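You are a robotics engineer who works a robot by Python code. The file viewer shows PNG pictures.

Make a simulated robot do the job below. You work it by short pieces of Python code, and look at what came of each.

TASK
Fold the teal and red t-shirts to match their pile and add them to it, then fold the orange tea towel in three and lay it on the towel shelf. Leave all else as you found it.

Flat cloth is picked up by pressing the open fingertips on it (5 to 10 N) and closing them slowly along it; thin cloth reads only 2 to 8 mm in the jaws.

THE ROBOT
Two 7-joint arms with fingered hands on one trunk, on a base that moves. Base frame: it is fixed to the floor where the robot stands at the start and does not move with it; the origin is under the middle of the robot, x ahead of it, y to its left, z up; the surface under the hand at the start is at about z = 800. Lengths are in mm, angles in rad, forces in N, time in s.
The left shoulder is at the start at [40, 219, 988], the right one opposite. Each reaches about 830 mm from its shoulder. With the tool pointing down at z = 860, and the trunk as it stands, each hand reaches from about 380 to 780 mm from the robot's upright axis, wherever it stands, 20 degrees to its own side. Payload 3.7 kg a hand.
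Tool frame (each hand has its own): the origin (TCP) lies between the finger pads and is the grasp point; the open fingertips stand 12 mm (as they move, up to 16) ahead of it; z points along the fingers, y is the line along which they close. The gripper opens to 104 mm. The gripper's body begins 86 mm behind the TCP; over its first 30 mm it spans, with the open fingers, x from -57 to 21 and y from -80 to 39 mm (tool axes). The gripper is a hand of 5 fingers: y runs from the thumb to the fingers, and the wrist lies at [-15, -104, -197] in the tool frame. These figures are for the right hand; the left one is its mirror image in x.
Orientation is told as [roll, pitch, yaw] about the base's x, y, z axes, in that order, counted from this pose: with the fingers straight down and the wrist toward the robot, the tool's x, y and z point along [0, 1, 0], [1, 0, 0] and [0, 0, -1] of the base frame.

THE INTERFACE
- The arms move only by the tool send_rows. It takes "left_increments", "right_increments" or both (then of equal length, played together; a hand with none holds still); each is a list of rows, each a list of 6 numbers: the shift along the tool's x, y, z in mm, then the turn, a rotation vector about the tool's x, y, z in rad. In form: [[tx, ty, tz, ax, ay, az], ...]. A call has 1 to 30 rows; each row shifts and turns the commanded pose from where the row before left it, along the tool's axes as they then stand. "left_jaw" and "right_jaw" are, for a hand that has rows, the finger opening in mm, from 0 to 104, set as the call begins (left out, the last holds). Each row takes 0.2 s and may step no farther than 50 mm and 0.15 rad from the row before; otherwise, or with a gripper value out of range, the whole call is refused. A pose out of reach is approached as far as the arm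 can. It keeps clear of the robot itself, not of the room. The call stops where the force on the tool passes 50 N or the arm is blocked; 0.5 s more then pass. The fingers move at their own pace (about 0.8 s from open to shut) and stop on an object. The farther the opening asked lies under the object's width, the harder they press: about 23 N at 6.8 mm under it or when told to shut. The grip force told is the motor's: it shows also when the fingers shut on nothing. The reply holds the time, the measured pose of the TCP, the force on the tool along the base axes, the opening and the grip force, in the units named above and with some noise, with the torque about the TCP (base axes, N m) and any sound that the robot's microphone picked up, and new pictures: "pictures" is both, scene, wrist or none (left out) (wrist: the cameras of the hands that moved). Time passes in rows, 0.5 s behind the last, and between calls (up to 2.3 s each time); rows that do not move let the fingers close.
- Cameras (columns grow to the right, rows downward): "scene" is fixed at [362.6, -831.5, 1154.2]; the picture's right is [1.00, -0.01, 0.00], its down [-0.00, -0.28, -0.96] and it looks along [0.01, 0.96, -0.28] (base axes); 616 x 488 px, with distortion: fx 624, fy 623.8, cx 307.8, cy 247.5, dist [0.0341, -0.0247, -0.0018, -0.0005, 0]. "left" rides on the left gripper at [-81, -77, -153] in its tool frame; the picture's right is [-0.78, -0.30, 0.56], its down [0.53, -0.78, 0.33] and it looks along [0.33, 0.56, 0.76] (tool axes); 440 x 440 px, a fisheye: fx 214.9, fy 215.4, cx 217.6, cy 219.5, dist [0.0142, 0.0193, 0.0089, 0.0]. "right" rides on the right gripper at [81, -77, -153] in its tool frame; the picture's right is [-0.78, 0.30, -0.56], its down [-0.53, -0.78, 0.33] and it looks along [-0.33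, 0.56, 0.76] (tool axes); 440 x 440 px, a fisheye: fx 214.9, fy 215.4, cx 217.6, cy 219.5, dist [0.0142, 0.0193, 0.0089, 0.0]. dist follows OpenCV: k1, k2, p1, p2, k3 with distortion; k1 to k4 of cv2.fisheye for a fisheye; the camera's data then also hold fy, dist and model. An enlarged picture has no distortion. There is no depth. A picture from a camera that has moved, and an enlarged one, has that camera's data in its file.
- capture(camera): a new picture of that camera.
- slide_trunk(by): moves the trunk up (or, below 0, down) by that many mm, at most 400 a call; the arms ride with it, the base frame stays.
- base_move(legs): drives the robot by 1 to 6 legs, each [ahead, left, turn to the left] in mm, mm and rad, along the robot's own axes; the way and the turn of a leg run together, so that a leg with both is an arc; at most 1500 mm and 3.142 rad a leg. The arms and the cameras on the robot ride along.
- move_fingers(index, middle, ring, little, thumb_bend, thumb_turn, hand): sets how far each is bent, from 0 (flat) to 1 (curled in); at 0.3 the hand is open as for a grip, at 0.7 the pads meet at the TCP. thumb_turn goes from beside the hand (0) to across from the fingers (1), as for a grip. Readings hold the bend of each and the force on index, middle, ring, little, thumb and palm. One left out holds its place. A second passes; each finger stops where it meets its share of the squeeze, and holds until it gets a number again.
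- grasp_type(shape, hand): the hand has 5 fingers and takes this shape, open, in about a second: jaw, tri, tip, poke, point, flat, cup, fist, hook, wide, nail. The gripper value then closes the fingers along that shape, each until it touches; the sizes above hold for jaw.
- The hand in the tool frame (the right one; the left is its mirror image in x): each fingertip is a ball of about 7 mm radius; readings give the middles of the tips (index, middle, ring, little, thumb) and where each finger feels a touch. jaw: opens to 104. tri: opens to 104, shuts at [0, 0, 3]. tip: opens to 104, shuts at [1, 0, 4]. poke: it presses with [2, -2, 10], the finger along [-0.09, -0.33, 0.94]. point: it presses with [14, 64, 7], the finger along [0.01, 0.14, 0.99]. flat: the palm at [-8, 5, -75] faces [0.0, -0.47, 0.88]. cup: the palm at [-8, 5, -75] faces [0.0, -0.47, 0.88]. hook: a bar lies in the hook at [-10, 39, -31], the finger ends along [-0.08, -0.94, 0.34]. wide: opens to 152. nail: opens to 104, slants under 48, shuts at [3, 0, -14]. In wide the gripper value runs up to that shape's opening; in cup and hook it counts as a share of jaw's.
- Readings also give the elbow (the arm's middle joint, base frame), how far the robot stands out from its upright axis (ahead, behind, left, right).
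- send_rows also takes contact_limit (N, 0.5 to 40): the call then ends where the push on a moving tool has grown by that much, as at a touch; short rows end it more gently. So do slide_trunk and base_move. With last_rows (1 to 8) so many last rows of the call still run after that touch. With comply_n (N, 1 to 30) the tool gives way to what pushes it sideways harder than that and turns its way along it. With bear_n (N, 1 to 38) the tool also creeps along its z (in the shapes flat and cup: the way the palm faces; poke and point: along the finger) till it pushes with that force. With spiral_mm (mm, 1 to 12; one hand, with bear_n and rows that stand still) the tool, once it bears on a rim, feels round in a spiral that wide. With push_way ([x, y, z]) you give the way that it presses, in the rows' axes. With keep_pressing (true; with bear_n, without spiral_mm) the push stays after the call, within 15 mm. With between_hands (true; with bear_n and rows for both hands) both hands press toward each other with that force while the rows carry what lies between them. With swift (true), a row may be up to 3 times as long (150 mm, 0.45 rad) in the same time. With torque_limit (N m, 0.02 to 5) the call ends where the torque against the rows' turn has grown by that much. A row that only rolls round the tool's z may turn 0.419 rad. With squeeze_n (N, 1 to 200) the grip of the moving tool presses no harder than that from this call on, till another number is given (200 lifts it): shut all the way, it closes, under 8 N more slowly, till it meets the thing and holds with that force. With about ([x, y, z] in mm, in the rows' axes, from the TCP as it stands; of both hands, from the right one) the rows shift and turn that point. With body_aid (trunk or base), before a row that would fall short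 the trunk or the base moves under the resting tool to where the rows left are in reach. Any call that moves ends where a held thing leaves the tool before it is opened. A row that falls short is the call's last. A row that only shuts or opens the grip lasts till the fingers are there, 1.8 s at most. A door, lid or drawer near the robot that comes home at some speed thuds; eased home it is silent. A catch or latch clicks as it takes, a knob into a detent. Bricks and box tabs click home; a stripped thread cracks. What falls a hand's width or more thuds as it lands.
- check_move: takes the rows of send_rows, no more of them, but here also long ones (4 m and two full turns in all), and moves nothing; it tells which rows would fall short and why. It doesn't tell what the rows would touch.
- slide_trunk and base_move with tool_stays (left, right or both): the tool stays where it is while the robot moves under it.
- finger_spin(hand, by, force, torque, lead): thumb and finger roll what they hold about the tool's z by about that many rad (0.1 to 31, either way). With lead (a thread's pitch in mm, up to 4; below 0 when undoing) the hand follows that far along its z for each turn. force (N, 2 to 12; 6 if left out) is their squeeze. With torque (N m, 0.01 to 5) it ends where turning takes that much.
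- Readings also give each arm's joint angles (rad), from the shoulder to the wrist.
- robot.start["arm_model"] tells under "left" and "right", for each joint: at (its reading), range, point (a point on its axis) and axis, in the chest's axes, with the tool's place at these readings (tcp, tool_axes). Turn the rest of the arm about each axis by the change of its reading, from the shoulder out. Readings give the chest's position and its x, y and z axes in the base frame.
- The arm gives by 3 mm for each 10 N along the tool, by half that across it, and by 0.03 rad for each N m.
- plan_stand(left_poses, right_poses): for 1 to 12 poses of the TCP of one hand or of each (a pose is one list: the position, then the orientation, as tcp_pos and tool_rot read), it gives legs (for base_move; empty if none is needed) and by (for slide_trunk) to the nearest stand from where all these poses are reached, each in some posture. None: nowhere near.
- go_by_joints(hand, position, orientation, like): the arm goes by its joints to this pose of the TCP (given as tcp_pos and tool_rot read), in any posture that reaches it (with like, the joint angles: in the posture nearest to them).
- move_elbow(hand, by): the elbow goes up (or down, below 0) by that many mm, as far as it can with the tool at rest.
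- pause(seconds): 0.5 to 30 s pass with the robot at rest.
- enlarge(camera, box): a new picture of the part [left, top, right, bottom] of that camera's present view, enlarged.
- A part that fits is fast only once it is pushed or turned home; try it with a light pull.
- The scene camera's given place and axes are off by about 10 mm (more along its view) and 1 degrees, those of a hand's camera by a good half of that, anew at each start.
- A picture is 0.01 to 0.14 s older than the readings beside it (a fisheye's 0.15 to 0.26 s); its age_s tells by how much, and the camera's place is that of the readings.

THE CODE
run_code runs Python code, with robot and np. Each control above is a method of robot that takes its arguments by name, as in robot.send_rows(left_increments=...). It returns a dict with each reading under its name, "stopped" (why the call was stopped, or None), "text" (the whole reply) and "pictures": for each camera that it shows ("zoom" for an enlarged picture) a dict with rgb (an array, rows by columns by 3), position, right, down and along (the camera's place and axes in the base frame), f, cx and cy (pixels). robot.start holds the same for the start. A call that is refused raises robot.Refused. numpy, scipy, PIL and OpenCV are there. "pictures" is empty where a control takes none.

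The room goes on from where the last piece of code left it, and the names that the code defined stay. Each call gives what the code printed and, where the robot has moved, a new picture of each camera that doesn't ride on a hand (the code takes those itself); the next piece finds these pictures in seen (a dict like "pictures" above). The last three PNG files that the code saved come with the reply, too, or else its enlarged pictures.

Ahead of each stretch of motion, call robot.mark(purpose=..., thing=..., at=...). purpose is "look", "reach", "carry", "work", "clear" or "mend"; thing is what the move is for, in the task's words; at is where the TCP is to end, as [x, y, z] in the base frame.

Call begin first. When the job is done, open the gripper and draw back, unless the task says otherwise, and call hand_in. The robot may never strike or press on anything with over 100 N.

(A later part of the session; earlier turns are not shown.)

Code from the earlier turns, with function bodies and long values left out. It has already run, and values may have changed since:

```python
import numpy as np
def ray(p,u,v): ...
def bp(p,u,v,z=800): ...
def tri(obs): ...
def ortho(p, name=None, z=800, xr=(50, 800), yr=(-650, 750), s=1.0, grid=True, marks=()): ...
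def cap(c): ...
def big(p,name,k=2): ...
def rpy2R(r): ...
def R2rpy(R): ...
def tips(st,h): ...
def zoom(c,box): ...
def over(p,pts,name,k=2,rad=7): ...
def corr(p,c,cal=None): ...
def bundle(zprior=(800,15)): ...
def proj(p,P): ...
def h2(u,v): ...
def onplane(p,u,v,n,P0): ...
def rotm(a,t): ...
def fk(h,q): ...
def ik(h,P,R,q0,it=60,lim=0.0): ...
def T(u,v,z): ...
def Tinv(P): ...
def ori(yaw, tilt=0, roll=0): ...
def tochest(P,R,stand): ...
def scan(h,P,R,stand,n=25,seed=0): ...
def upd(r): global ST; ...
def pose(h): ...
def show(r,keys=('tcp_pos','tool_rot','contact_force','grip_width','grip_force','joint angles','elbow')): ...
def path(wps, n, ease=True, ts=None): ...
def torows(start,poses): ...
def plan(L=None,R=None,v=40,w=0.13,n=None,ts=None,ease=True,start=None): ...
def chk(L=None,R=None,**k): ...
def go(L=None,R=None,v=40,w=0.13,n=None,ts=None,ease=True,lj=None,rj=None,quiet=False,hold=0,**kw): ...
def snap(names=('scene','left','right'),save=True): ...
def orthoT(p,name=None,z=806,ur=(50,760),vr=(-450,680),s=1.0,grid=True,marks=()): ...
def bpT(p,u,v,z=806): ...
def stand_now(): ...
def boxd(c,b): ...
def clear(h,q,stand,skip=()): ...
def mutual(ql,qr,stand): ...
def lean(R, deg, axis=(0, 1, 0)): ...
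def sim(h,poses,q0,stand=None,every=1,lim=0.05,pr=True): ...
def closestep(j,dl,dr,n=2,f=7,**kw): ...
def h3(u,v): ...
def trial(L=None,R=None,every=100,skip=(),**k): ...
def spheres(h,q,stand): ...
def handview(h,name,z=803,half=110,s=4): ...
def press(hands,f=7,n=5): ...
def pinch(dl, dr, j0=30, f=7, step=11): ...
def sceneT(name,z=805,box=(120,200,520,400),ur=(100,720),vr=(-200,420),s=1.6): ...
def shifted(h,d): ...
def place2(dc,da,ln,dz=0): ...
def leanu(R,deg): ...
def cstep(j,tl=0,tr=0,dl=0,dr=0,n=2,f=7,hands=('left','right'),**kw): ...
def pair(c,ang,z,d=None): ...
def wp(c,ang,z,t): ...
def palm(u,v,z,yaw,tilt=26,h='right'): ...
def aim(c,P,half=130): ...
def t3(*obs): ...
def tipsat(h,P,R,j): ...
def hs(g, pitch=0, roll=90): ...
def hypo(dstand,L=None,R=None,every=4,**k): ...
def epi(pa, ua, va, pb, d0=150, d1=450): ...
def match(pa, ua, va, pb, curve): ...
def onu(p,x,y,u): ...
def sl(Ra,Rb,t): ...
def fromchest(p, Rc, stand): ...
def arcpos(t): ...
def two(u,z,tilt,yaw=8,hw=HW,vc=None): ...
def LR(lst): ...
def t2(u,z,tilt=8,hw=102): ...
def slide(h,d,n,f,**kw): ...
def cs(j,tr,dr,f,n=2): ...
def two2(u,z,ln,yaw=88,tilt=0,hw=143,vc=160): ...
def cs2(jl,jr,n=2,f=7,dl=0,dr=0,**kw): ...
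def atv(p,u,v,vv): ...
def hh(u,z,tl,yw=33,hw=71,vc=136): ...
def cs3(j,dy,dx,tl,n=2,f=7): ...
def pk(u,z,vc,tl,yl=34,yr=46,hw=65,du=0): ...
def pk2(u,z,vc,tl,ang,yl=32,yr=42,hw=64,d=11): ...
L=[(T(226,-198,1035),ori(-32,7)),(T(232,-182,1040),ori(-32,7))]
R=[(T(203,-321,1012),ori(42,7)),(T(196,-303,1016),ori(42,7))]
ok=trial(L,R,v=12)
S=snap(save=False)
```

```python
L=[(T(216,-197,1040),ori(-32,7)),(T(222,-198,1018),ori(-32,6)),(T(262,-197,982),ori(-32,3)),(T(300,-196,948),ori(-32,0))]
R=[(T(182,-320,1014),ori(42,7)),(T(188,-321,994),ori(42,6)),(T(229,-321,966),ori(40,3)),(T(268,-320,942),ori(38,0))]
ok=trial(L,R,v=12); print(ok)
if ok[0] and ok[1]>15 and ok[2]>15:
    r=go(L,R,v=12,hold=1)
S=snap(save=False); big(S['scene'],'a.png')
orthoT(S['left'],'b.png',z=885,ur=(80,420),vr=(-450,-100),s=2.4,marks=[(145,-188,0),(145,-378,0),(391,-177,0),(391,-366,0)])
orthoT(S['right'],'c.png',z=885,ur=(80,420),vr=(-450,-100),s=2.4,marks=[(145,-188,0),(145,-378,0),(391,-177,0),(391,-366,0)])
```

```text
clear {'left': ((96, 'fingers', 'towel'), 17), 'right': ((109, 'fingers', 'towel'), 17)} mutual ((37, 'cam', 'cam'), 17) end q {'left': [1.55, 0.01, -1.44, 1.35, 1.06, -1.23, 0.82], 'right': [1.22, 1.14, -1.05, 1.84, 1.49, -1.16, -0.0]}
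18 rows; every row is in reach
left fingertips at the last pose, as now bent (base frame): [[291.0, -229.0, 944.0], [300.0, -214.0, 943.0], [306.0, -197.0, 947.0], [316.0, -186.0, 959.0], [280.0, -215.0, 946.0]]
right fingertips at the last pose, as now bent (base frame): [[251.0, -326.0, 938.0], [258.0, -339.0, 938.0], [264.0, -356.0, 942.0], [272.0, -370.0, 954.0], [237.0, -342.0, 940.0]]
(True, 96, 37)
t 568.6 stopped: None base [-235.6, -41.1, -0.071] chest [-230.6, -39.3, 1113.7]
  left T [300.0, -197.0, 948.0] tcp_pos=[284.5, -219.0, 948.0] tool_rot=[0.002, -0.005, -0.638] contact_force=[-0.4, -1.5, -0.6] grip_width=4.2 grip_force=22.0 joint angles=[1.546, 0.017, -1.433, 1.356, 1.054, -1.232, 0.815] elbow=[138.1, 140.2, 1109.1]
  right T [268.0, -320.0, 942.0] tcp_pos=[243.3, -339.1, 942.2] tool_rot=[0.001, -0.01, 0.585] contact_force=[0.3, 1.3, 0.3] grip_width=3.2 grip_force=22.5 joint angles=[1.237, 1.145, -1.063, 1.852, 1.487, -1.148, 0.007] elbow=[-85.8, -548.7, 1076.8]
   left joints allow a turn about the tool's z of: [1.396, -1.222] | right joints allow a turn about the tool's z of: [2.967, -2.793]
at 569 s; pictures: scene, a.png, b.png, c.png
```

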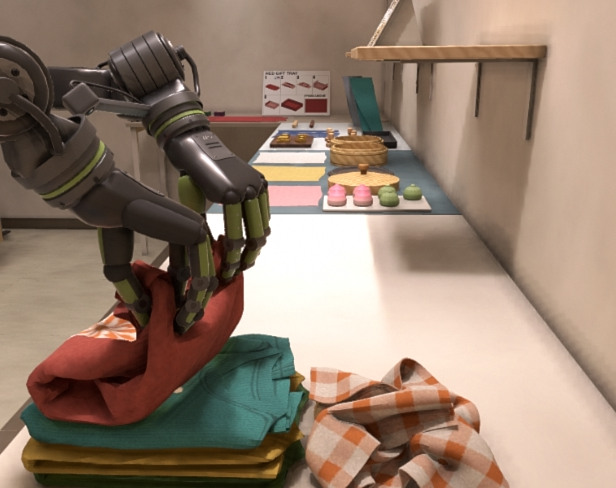

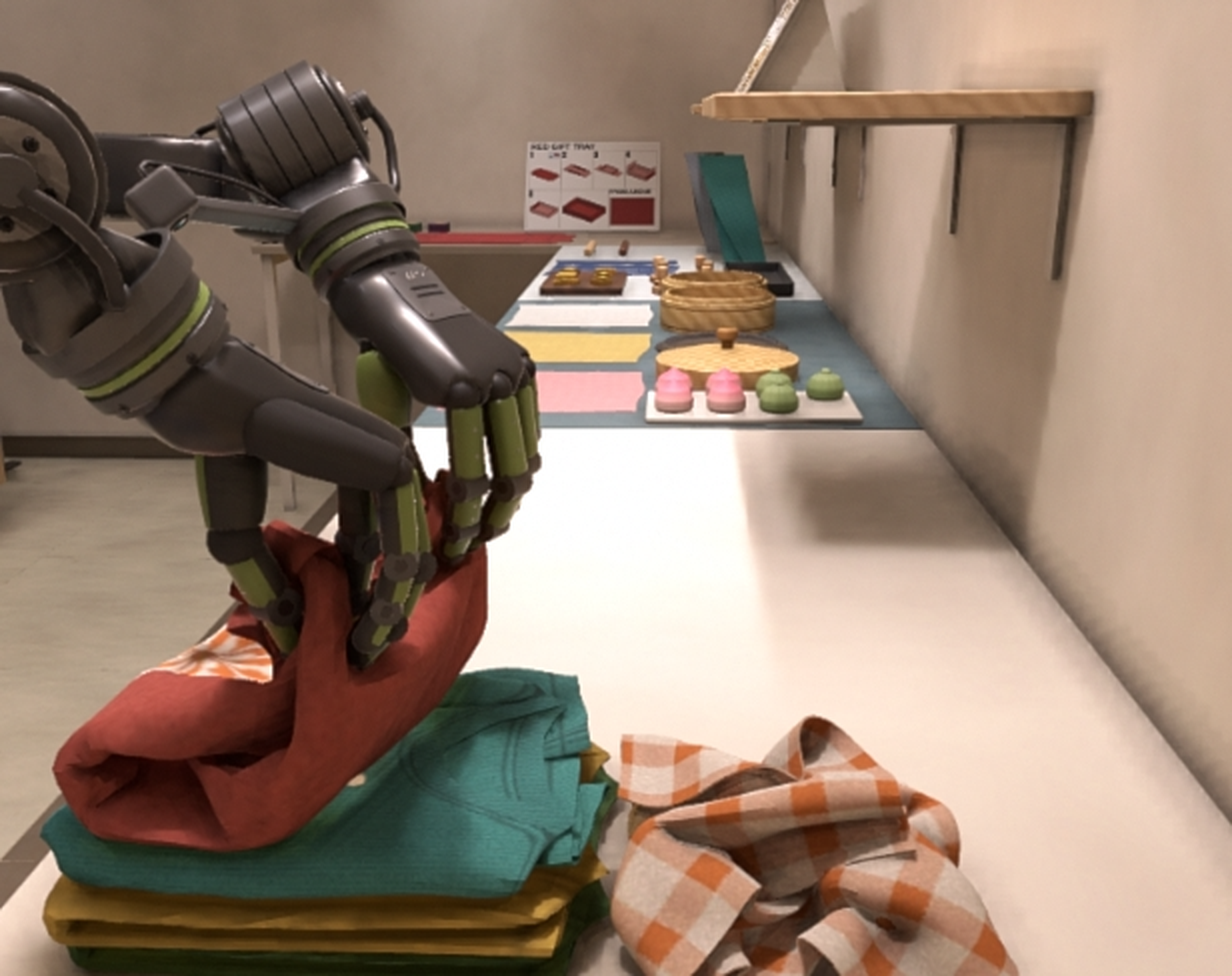

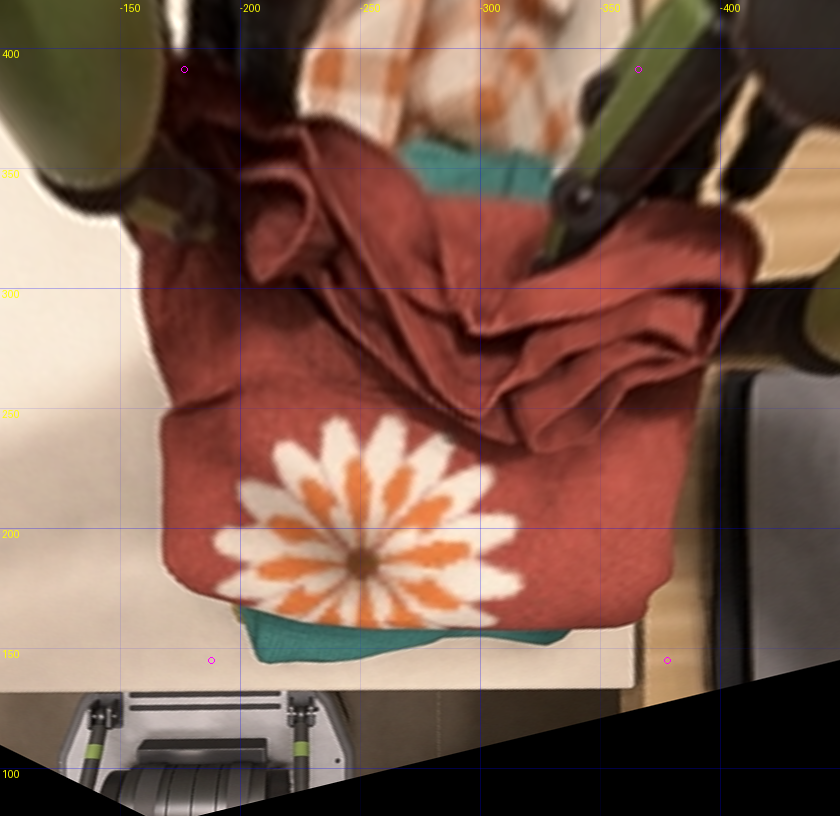

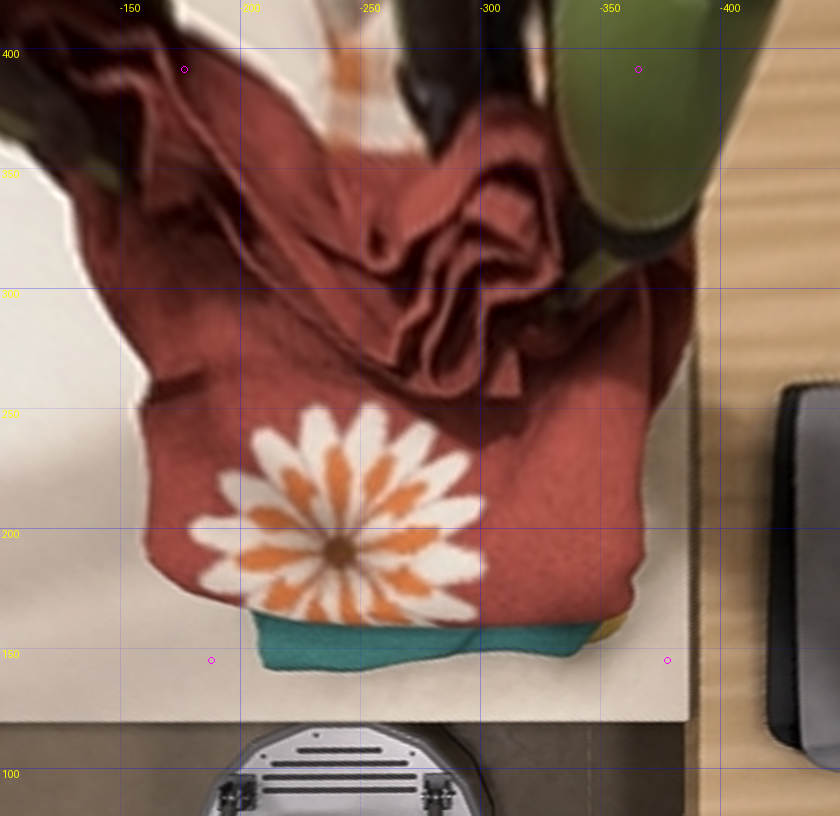

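```python
print('flower',np.round(Tinv(tri([(S['left'],*proj(S['left'],T(185,-251,885))),(S['right'],*proj(S['right'],T(190,-242,885)))])[0]),1))
L=[(T(316,-197,928),ori(-36,-6)),(T(322,-197,914),ori(-38,-12))]
R=[(T(287,-323,926),ori(42,-6)),(T(296,-325,914),ori(44,-12))]
ok=trial(L,R,v=10); print(ok)
if ok[0] and ok[1]>15 and ok[2]>15:
    r=go(L,R,v=10,hold=1)
S=snap(save=False); p=corr(zoom('scene',(0,270,330,488)),'scene'); big(p,'a.png')
orthoT(S['left'],'b.png',z=895,ur=(80,420),vr=(-450,-100),s=2.4,marks=[(145,-188,0),(145,-378,0),(391,-177,0),(391,-366,0)])
orthoT(S['right'],'c.png',z=895,ur=(80,420),vr=(-450,-100),s=2.4,marks=[(145,-188,0),(145,-378,0),(391,-177,0),(391,-366,0)])
```

```text
flower [ 186.3 -248.4  906.9]
clear {'left': ((46, 'fingers', 'towel'), 6), 'right': ((61, 'fingers', 'towel'), 6)} mutual ((19, 'cam', 'cam'), 6) end q {'left': [1.52, -0.16, -1.42, 0.91, 1.27, -1.26, 0.41], 'right': [1.31, 0.93, -1.14, 1.56, 1.49, -1.35, -0.19]}
7 rows; every row is in reach
left fingertips at the last pose, as now bent (base frame): [[311.0, -230.0, 907.0], [320.0, -215.0, 908.0], [329.0, -200.0, 912.0], [342.0, -191.0, 924.0], [302.0, -216.0, 914.0]]
right fingertips at the last pose, as now bent (base frame): [[274.0, -332.0, 907.0], [286.0, -346.0, 908.0], [294.0, -361.0, 912.0], [304.0, -372.0, 925.0], [264.0, -349.0, 914.0]]
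(True, 46, 19)
t 570.6 stopped: None base [-235.6, -41.1, -0.071] chest [-229.4, -39.1, 1114.4]
  left T [322.0, -197.0, 914.0] tcp_pos=[306.3, -220.0, 913.5] tool_rot=[-0.005, 0.216, -0.733] contact_force=[-1.5, -3.0, 0.0] grip_width=4.2 grip_force=22.0 joint angles=[1.559, -0.148, -1.478, 0.916, 1.335, -1.239, 0.422] elbow=[128.8, 89.9, 1112.7]
  right T [297.0, -325.0, 915.0] tcp_pos=[271.9, -346.1, 915.2] tool_rot=[0.003, 0.215, 0.695] contact_force=[0.0, 3.6, -0.7] grip_width=2.8 grip_force=22.2 joint angles=[1.318, 0.93, -1.143, 1.566, 1.491, -1.368, -0.18] elbow=[-27.3, -515.7, 1069.8]
   left joints allow a turn about the tool's z of: [0.698, -0.873] | right joints allow a turn about the tool's z of: [1.571, -1.396]
at 571 s; pictures: scene, a.png, b.png, c.png
```

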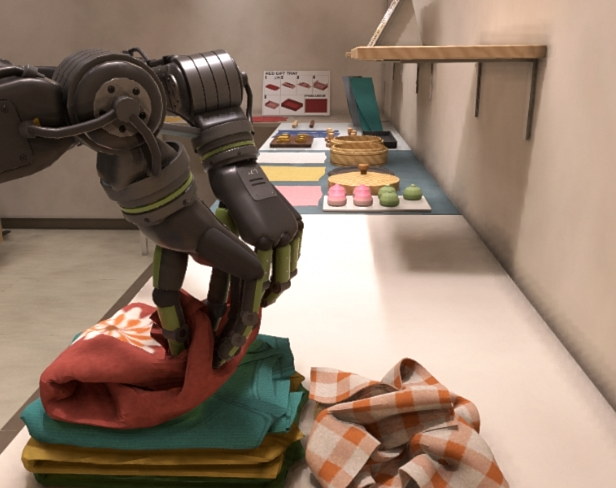

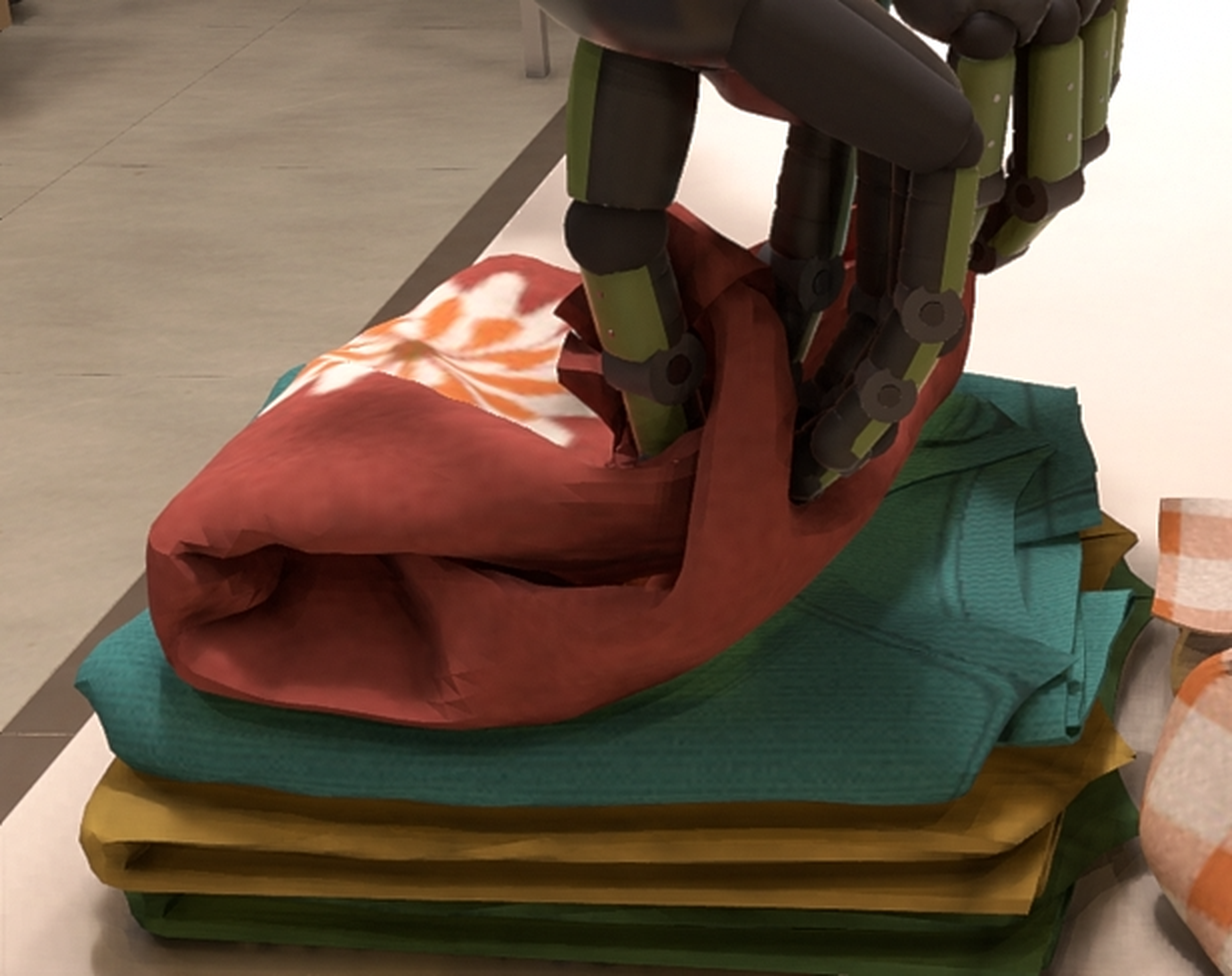

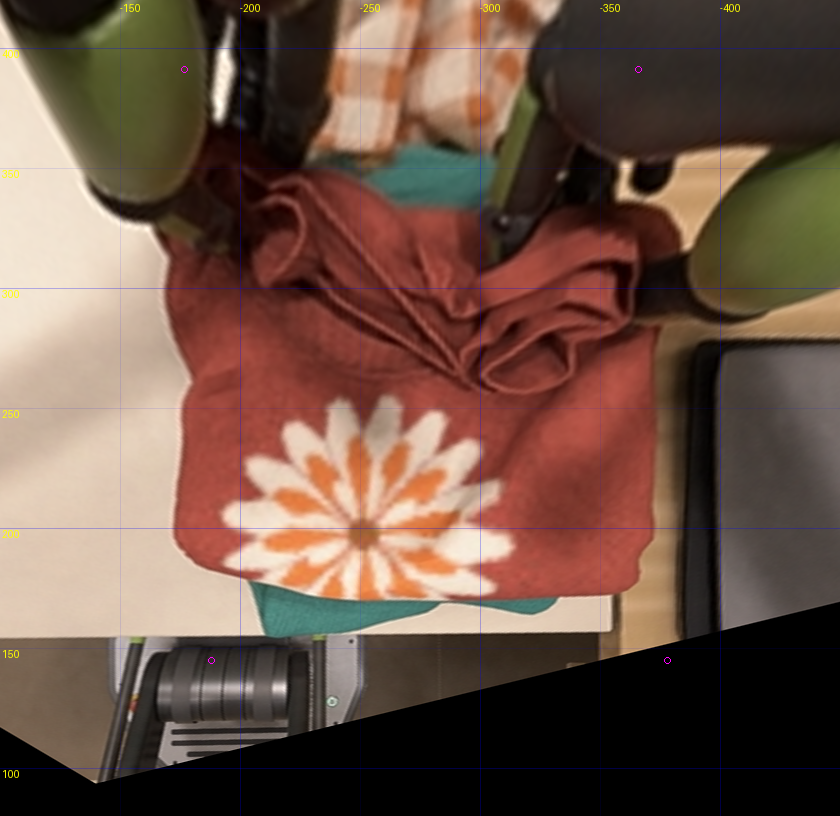

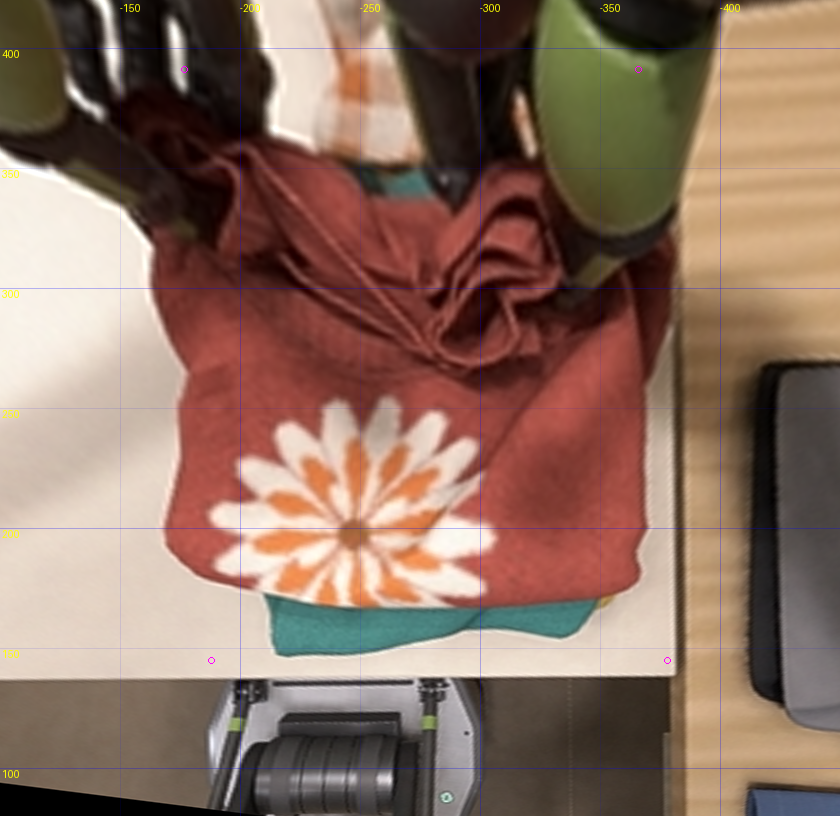

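```python
robot.mark(purpose='clear',thing='red t-shirt',at=T(400,-325,950).tolist())
L=[(T(336,-200,911),ori(-38,-8)),(T(360,-204,913),ori(-36,0)),(T(395,-206,917),ori(-36,6)),(T(412,-204,924),ori(-36,8)),(T(408,-200,955),ori(-38,8))]
R=[(T(311,-322,912),ori(42,-8)),(T(340,-322,914),ori(38,0)),(T(382,-326,918),ori(36,6)),(T(404,-329,925),ori(36,8)),(T(402,-334,955),ori(38,8))]
ok=trial(L,R,v=10); print(ok)
if ok[0] and ok[1]>5 and ok[2]>12:
    r=go(L,R,v=10,ease=False,lj=36,rj=36)
S=snap(save=False); p=corr(zoom('scene',(0,270,330,488)),'scene'); big(p,'a.png')
orthoT(S['left'],'b.png',z=890,ur=(100,440),vr=(-450,-100),s=2.4,marks=[(145,-188,0),(145,-378,0),(391,-177,0),(391,-366,0)])
orthoT(S['right'],'c.png',z=890,ur=(100,440),vr=(-450,-100),s=2.4,marks=[(145,-188,0),(145,-378,0),(391,-177,0),(391,-366,0)])
```

```text
clear {'left': ((41, 'fingers', 'towel'), 3), 'right': ((47, 'fingers', 'towel'), 11)} mutual ((19, 'cam', 'cam'), 0) end q {'left': [1.55, -0.09, -1.44, 0.86, 1.22, -0.91, 0.35], 'right': [1.3, 0.84, -1.03, 1.25, 1.55, -1.09, -0.37]}
24 rows; every row is in reach
left fingertips at the last pose, as now bent (base frame): [[398.0, -240.0, 953.0], [407.0, -226.0, 953.0], [415.0, -210.0, 956.0], [425.0, -199.0, 968.0], [388.0, -226.0, 954.0]]
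right fingertips at the last pose, as now bent (base frame): [[380.0, -347.0, 951.0], [391.0, -364.0, 952.0], [396.0, -380.0, 956.0], [401.0, -394.0, 967.0], [369.0, -365.0, 951.0]]
(True, 41, 19)
t 576.6 stopped: None base [-235.6, -41.1, -0.071] chest [-230.3, -39.9, 1113.5]
  left T [409.0, -197.0, 955.0] tcp_pos=[393.0, -226.4, 955.4] tool_rot=[0.0, -0.138, -0.739] contact_force=[0.0, -0.4, 0.1] grip_width=36.6 grip_force=0.1 joint angles=[1.559, -0.075, -1.438, 0.883, 1.218, -0.916, 0.363] elbow=[135.8, 111.8, 1110.2]
  right T [402.0, -332.0, 954.0] tcp_pos=[376.1, -360.9, 953.5] tool_rot=[0.0, -0.138, 0.587] contact_force=[0.2, 0.2, 0.6] grip_width=36.9 grip_force=0.1 joint angles=[1.29, 0.84, -0.998, 1.269, 1.524, -1.105, -0.347] elbow=[-5.2, -500.7, 1061.5]
   left joints allow a turn about the tool's z of: [0.524, -1.047] | right joints allow a turn about the tool's z of: [2.793, -0.873]
at 577 s; pictures: scene, a.png, b.png, c.png
```

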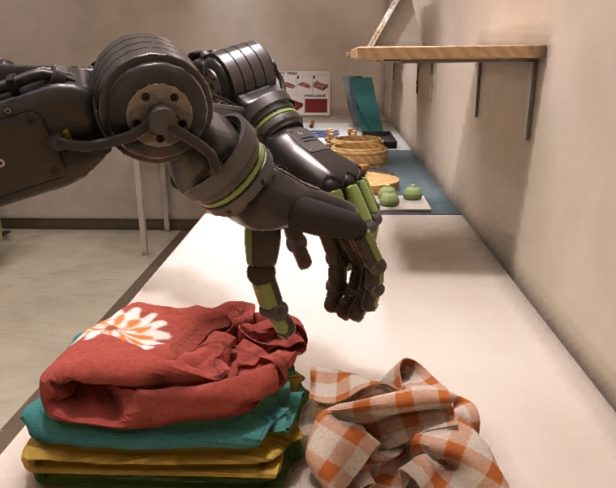

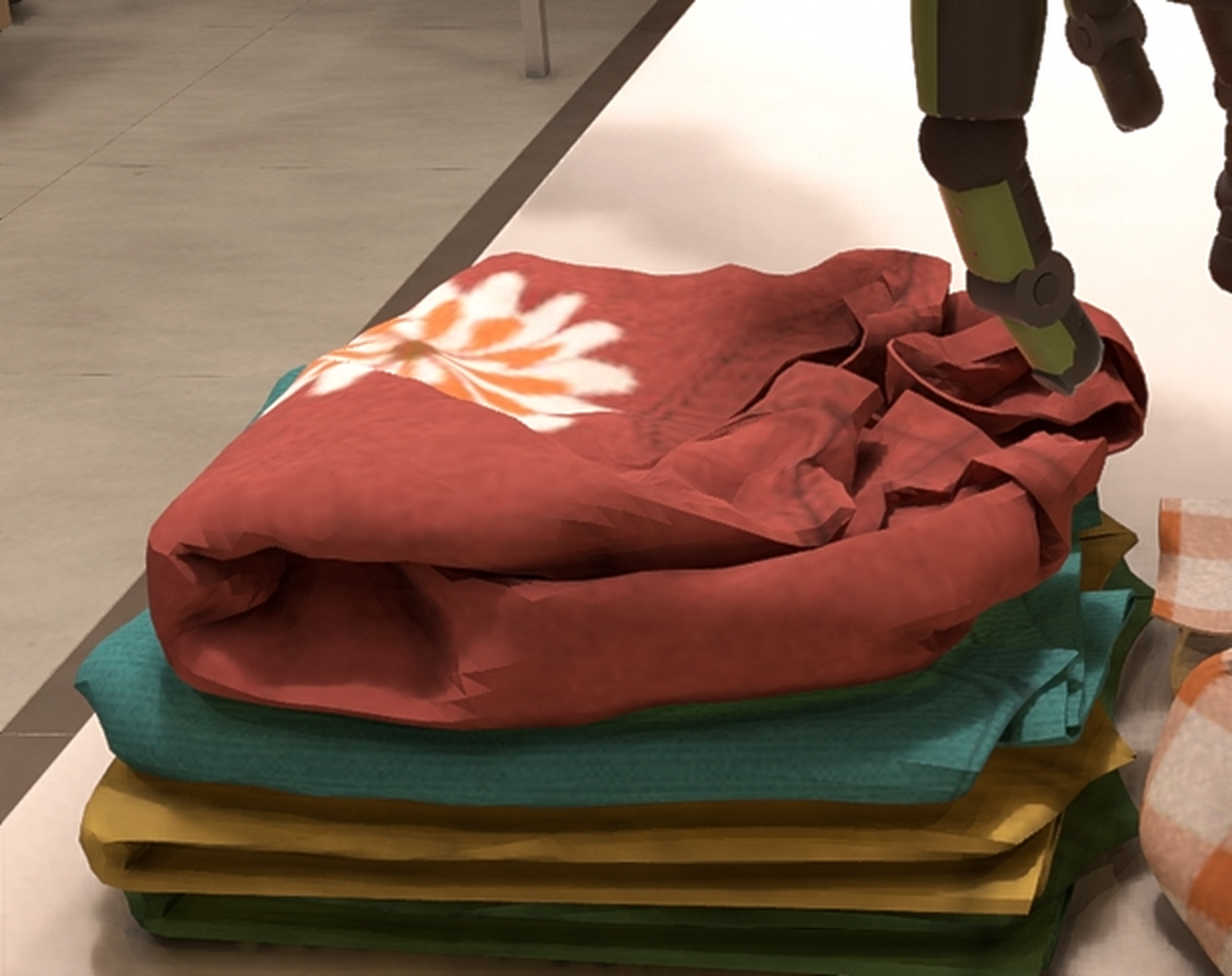

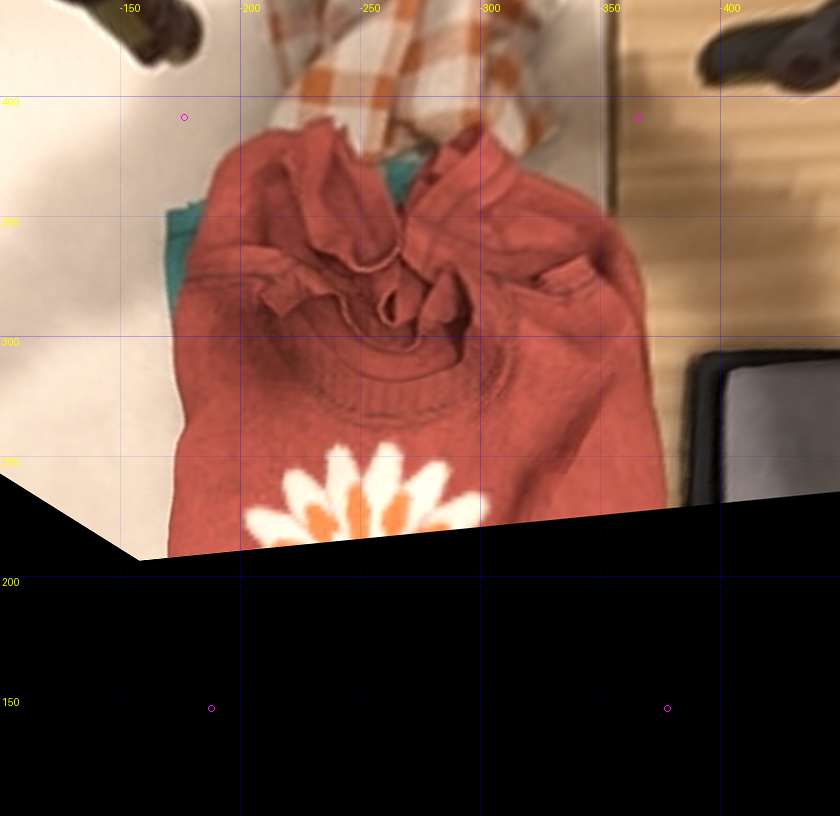

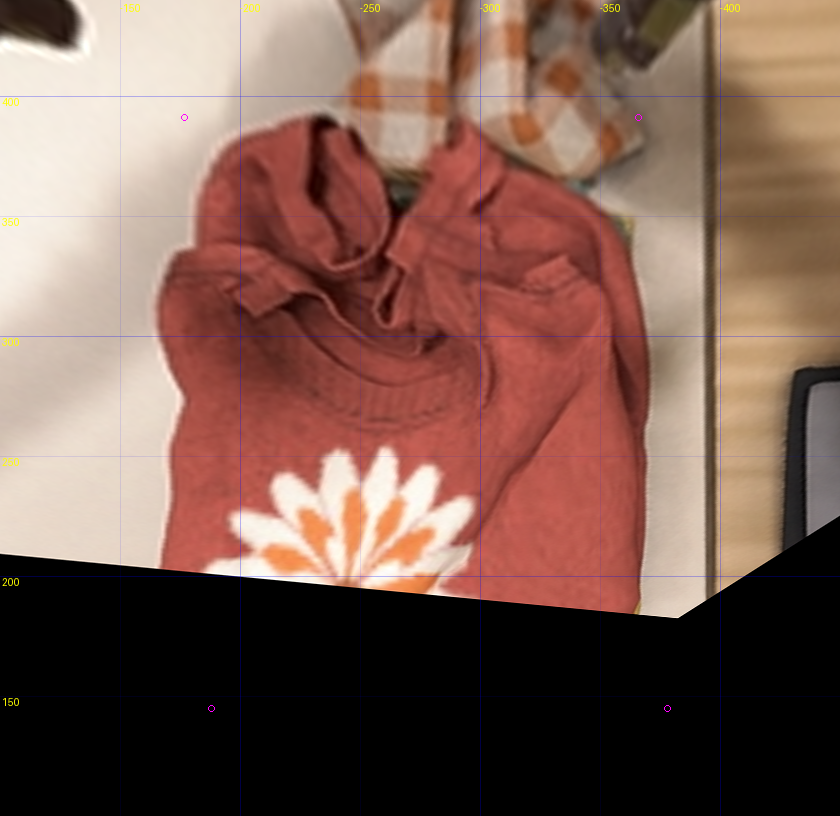

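```python
pl=aim('left',T(330,-265,895),75); big(pl,'a.png')
pr=aim('right',T(330,-265,895),75); big(pr,'b.png')
ps=corr(zoom('scene',(150,285,320,420)),'scene'); big(ps,'c.png')
```

```text
at 577 s; pictures: a.png, b.png, c.png
```

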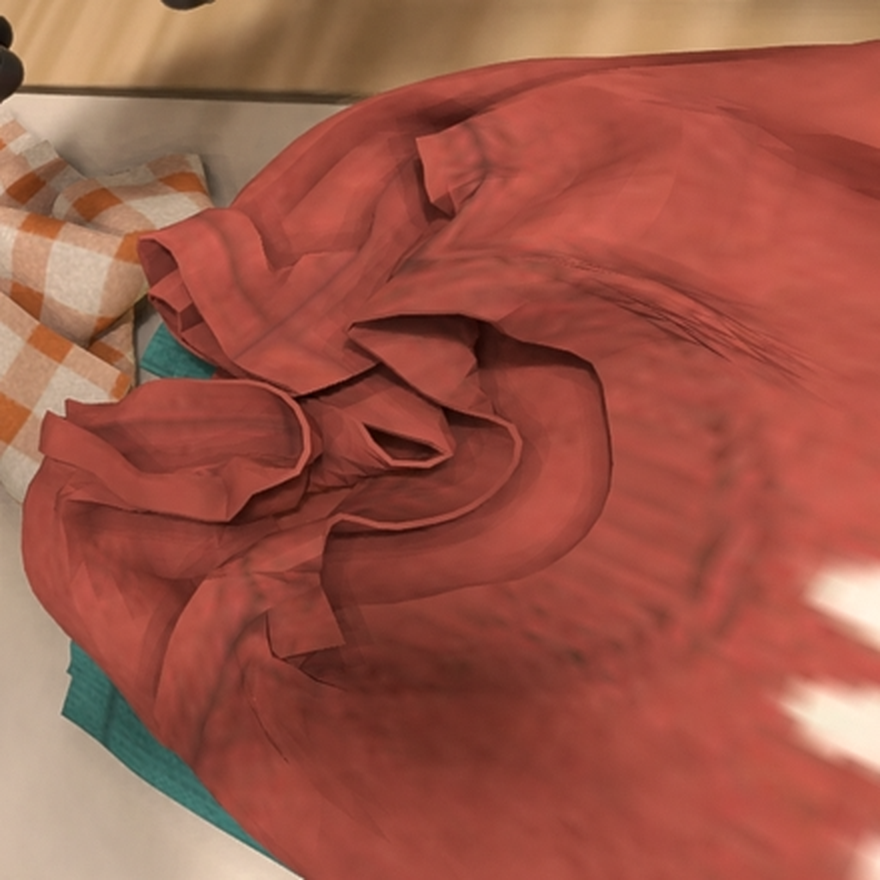

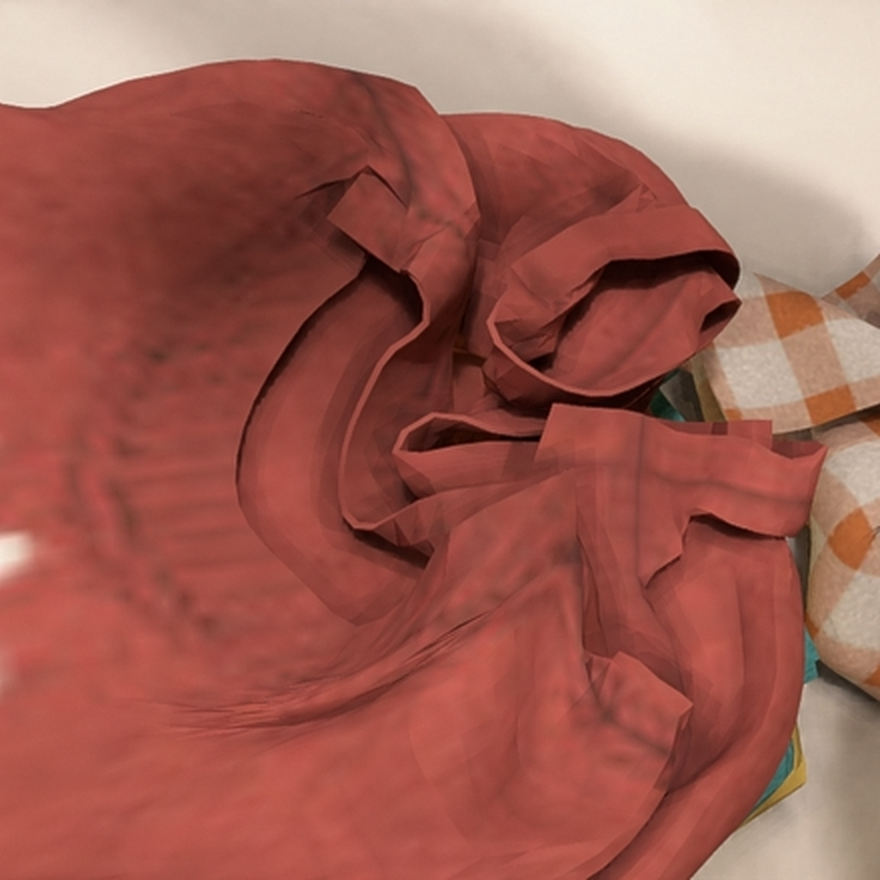

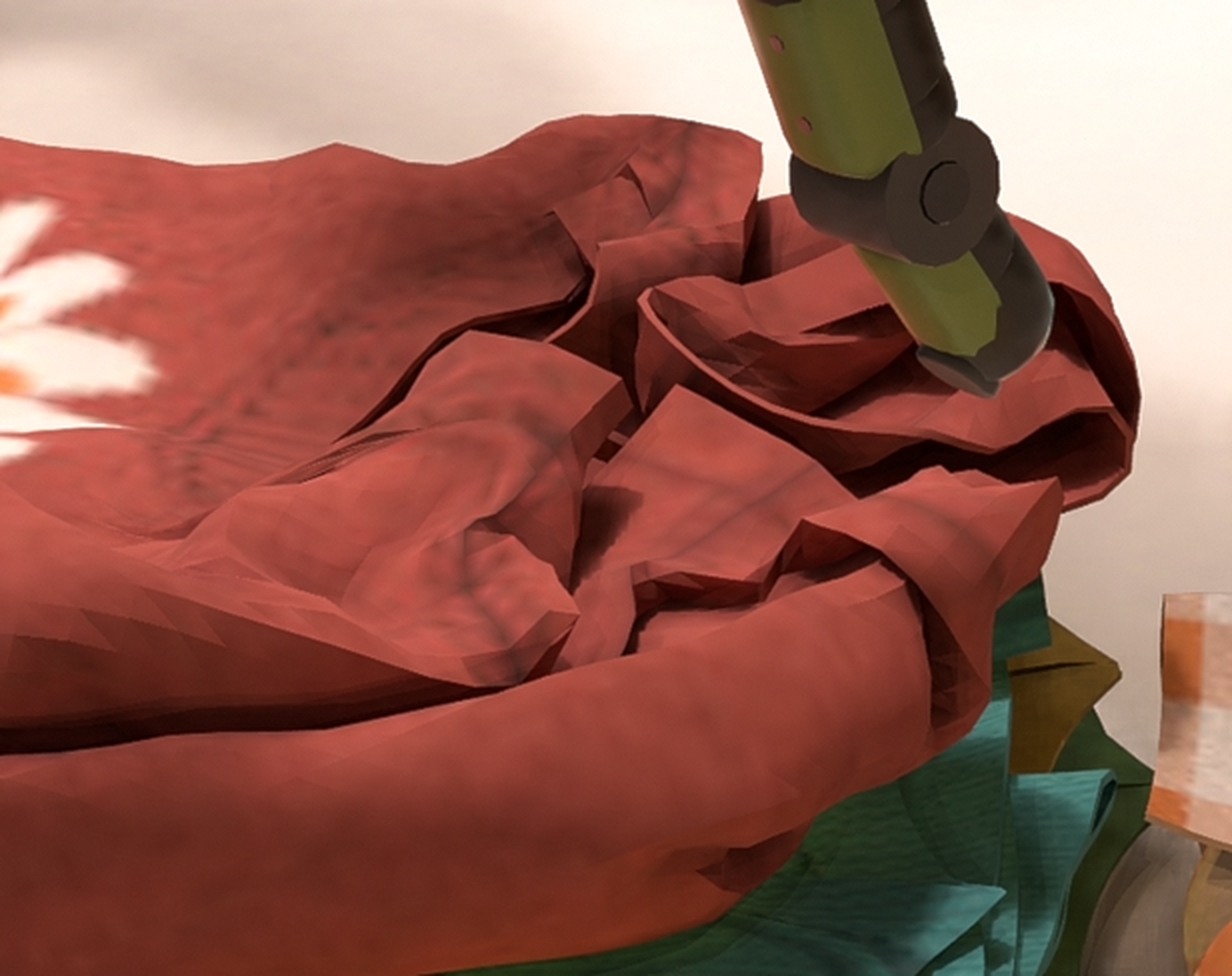

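```python
print('L collar tip',t3((pl,275,657),(pr,368,168),(ps,630,165)),t3((pl,343,645),(pr,330,215),(ps,552,212)))
print('R shoulder tab',t3((pl,418,140),(pr,690,705),(ps,578,612)))
print('R collar tip',t3((pl,350,327),(pr,577,470),(ps,620,380)))
print('L shoulder far',t3((pl,160,690),(pr,440,115),(ps,760,145)),t3((pl,215,575),(pr,478,215),(ps,745,235)))
print('L loop tip',t3((pl,303,440),(pr,490,320),(ps,645,295)))
print('L loop far',t3((pl,45,412),(pr,738,275),(ps,1135,415)))
print('R hem corner',t3((pl,297,392),(pr,550,405),(ps,680,385)))
print('R hem far',t3((pl,140,240),(pr,825,445),(ps,1060,480)))
print('R flap top',t3((pl,330,180),(pr,745,660),(ps,760,600)))
print('L flap top',t3((pl,100,590),(pr,570,170)))
print('front neck',t3((pl,610,450),(pr,237,480),(ps,405,375)))
```

```text
L collar tip (array([ 315.7, -206.2,  905.2]), [[-2.0, 1.0], [2.0, 2.0], [-2.0, -2.0]]) (array([ 306.6, -214.8,  901.8]), [[-1.0, 2.0], [1.0, 4.0], [1.0, -3.0]])
R shoulder tab (array([ 330.3, -335.4,  900.9]), [[0.0, -1.0], [-1.0, -0.0], [1.0, 0.0]])
R collar tip (array([ 327.1, -281.3,  905.7]), [[-1.0, -1.0], [-2.0, 0.0], [1.0, 0.0]])
L shoulder far (array([ 333.3, -188.7,  900.6]), [[-2.0, -2.0], [-3.0, -1.0], [0.0, 1.0]]) (array([ 333.4, -216. ,  898.3]), [[-3.0, 0.0], [1.0, 2.0], [-4.0, -1.0]])
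L loop tip (array([ 325., -249.,  906.]), [[-1.0, 7.0], [5.0, 9.0], [-1.0, -9.0]])
L loop far (array([ 393.6, -238.1,  883.5]), [[1.0, 2.0], [-0.0, 4.0], [6.0, -8.0]])
R hem corner (array([ 331.8, -264.2,  897.5]), [[1.0, 2.0], [3.0, 1.0], [-0.0, -1.0]])
R hem far (array([ 385. , -295.1,  899.6]), [[-2.0, -0.0], [-1.0, 2.0], [-0.0, -1.0]])
R flap top (array([ 347.9, -328.6,  895.8]), [[-1.0, -7.0], [-1.0, -11.0], [-12.0, 13.0]])
L flap top (array([ 358.3, -200.6,  890.5]), [[-4.0, -3.0], [-5.0, 0.0]])
front neck (array([ 285.6, -266. ,  900.6]), [[-16.0, 8.0], [26.0, 2.0], [-35.0, -6.0]])
at 577 s; pictures: none, as the robot has not moved
```

```python
robot.mark(purpose='mend',thing='red t-shirt',at=T(320,-336,902).tolist())
L=[(T(345,-197,945),ori(-32,2)),(T(324,-197,922),ori(-30,-1)),(T(323,-197,898),ori(-30,-2))]
R=[(T(342,-335,945),ori(32,4)),(T(322,-336,924),ori(30,3)),(T(321,-336,901),ori(30,3))]
ok=trial(L,R,v=20); print(ok)
if ok[0] and ok[1]>5 and ok[2]>15:
    r=go(L,R,v=20,lj=36,rj=36)
pl=aim('left',T(330,-225,895),60); big(pl,'a.png')
pr=aim('right',T(330,-305,895),60); big(pr,'b.png')
ps=corr(zoom('scene',(150,285,320,420)),'scene'); big(ps,'c.png')
```

```text
clear {'left': ((40, 'fingers', 'towel'), 9), 'right': ((46, 'fingers', 'towel'), 9)} mutual ((28, 'cam', 'cam'), 8) end q {'left': [1.52, -0.03, -1.55, 1.19, 1.1, -1.12, 0.8], 'right': [1.14, 1.06, -1.06, 1.68, 1.36, -1.02, 0.04]}
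10 rows; every row is in reach
left fingertips at the last pose, as now bent (base frame): [[325.0, -240.0, 893.0], [334.0, -226.0, 893.0], [343.0, -213.0, 897.0], [354.0, -201.0, 909.0], [286.0, -207.0, 895.0]]
right fingertips at the last pose, as now bent (base frame): [[315.0, -343.0, 899.0], [322.0, -358.0, 899.0], [329.0, -373.0, 903.0], [337.0, -385.0, 915.0], [272.0, -370.0, 897.0]]
(True, 40, 28)
t 579.1 stopped: None base [-235.6, -41.1, -0.071] chest [-230.6, -39.7, 1113.8]
  left T [324.0, -198.0, 898.0] tcp_pos=[308.5, -221.3, 898.4] tool_rot=[0.0, 0.03, -0.601] contact_force=[-0.2, -0.2, -0.2] grip_width=36.6 grip_force=0.0 joint angles=[1.524, -0.03, -1.55, 1.204, 1.087, -1.115, 0.803] elbow=[134.2, 128.4, 1100.4]
  right T [321.0, -337.0, 902.0] tcp_pos=[295.3, -360.1, 902.0] tool_rot=[-0.004, -0.057, 0.449] contact_force=[-0.8, 0.4, 0.6] grip_width=36.9 grip_force=0.0 joint angles=[1.155, 1.07, -1.075, 1.695, 1.353, -1.016, 0.049] elbow=[-71.7, -541.2, 1054.1]
   left joints allow a turn about the tool's z of: [1.222, -1.047] | right joints allow a turn about the tool's z of: [3.142, -1.92]
at 579 s; pictures: scene, a.png, b.png, c.png
```

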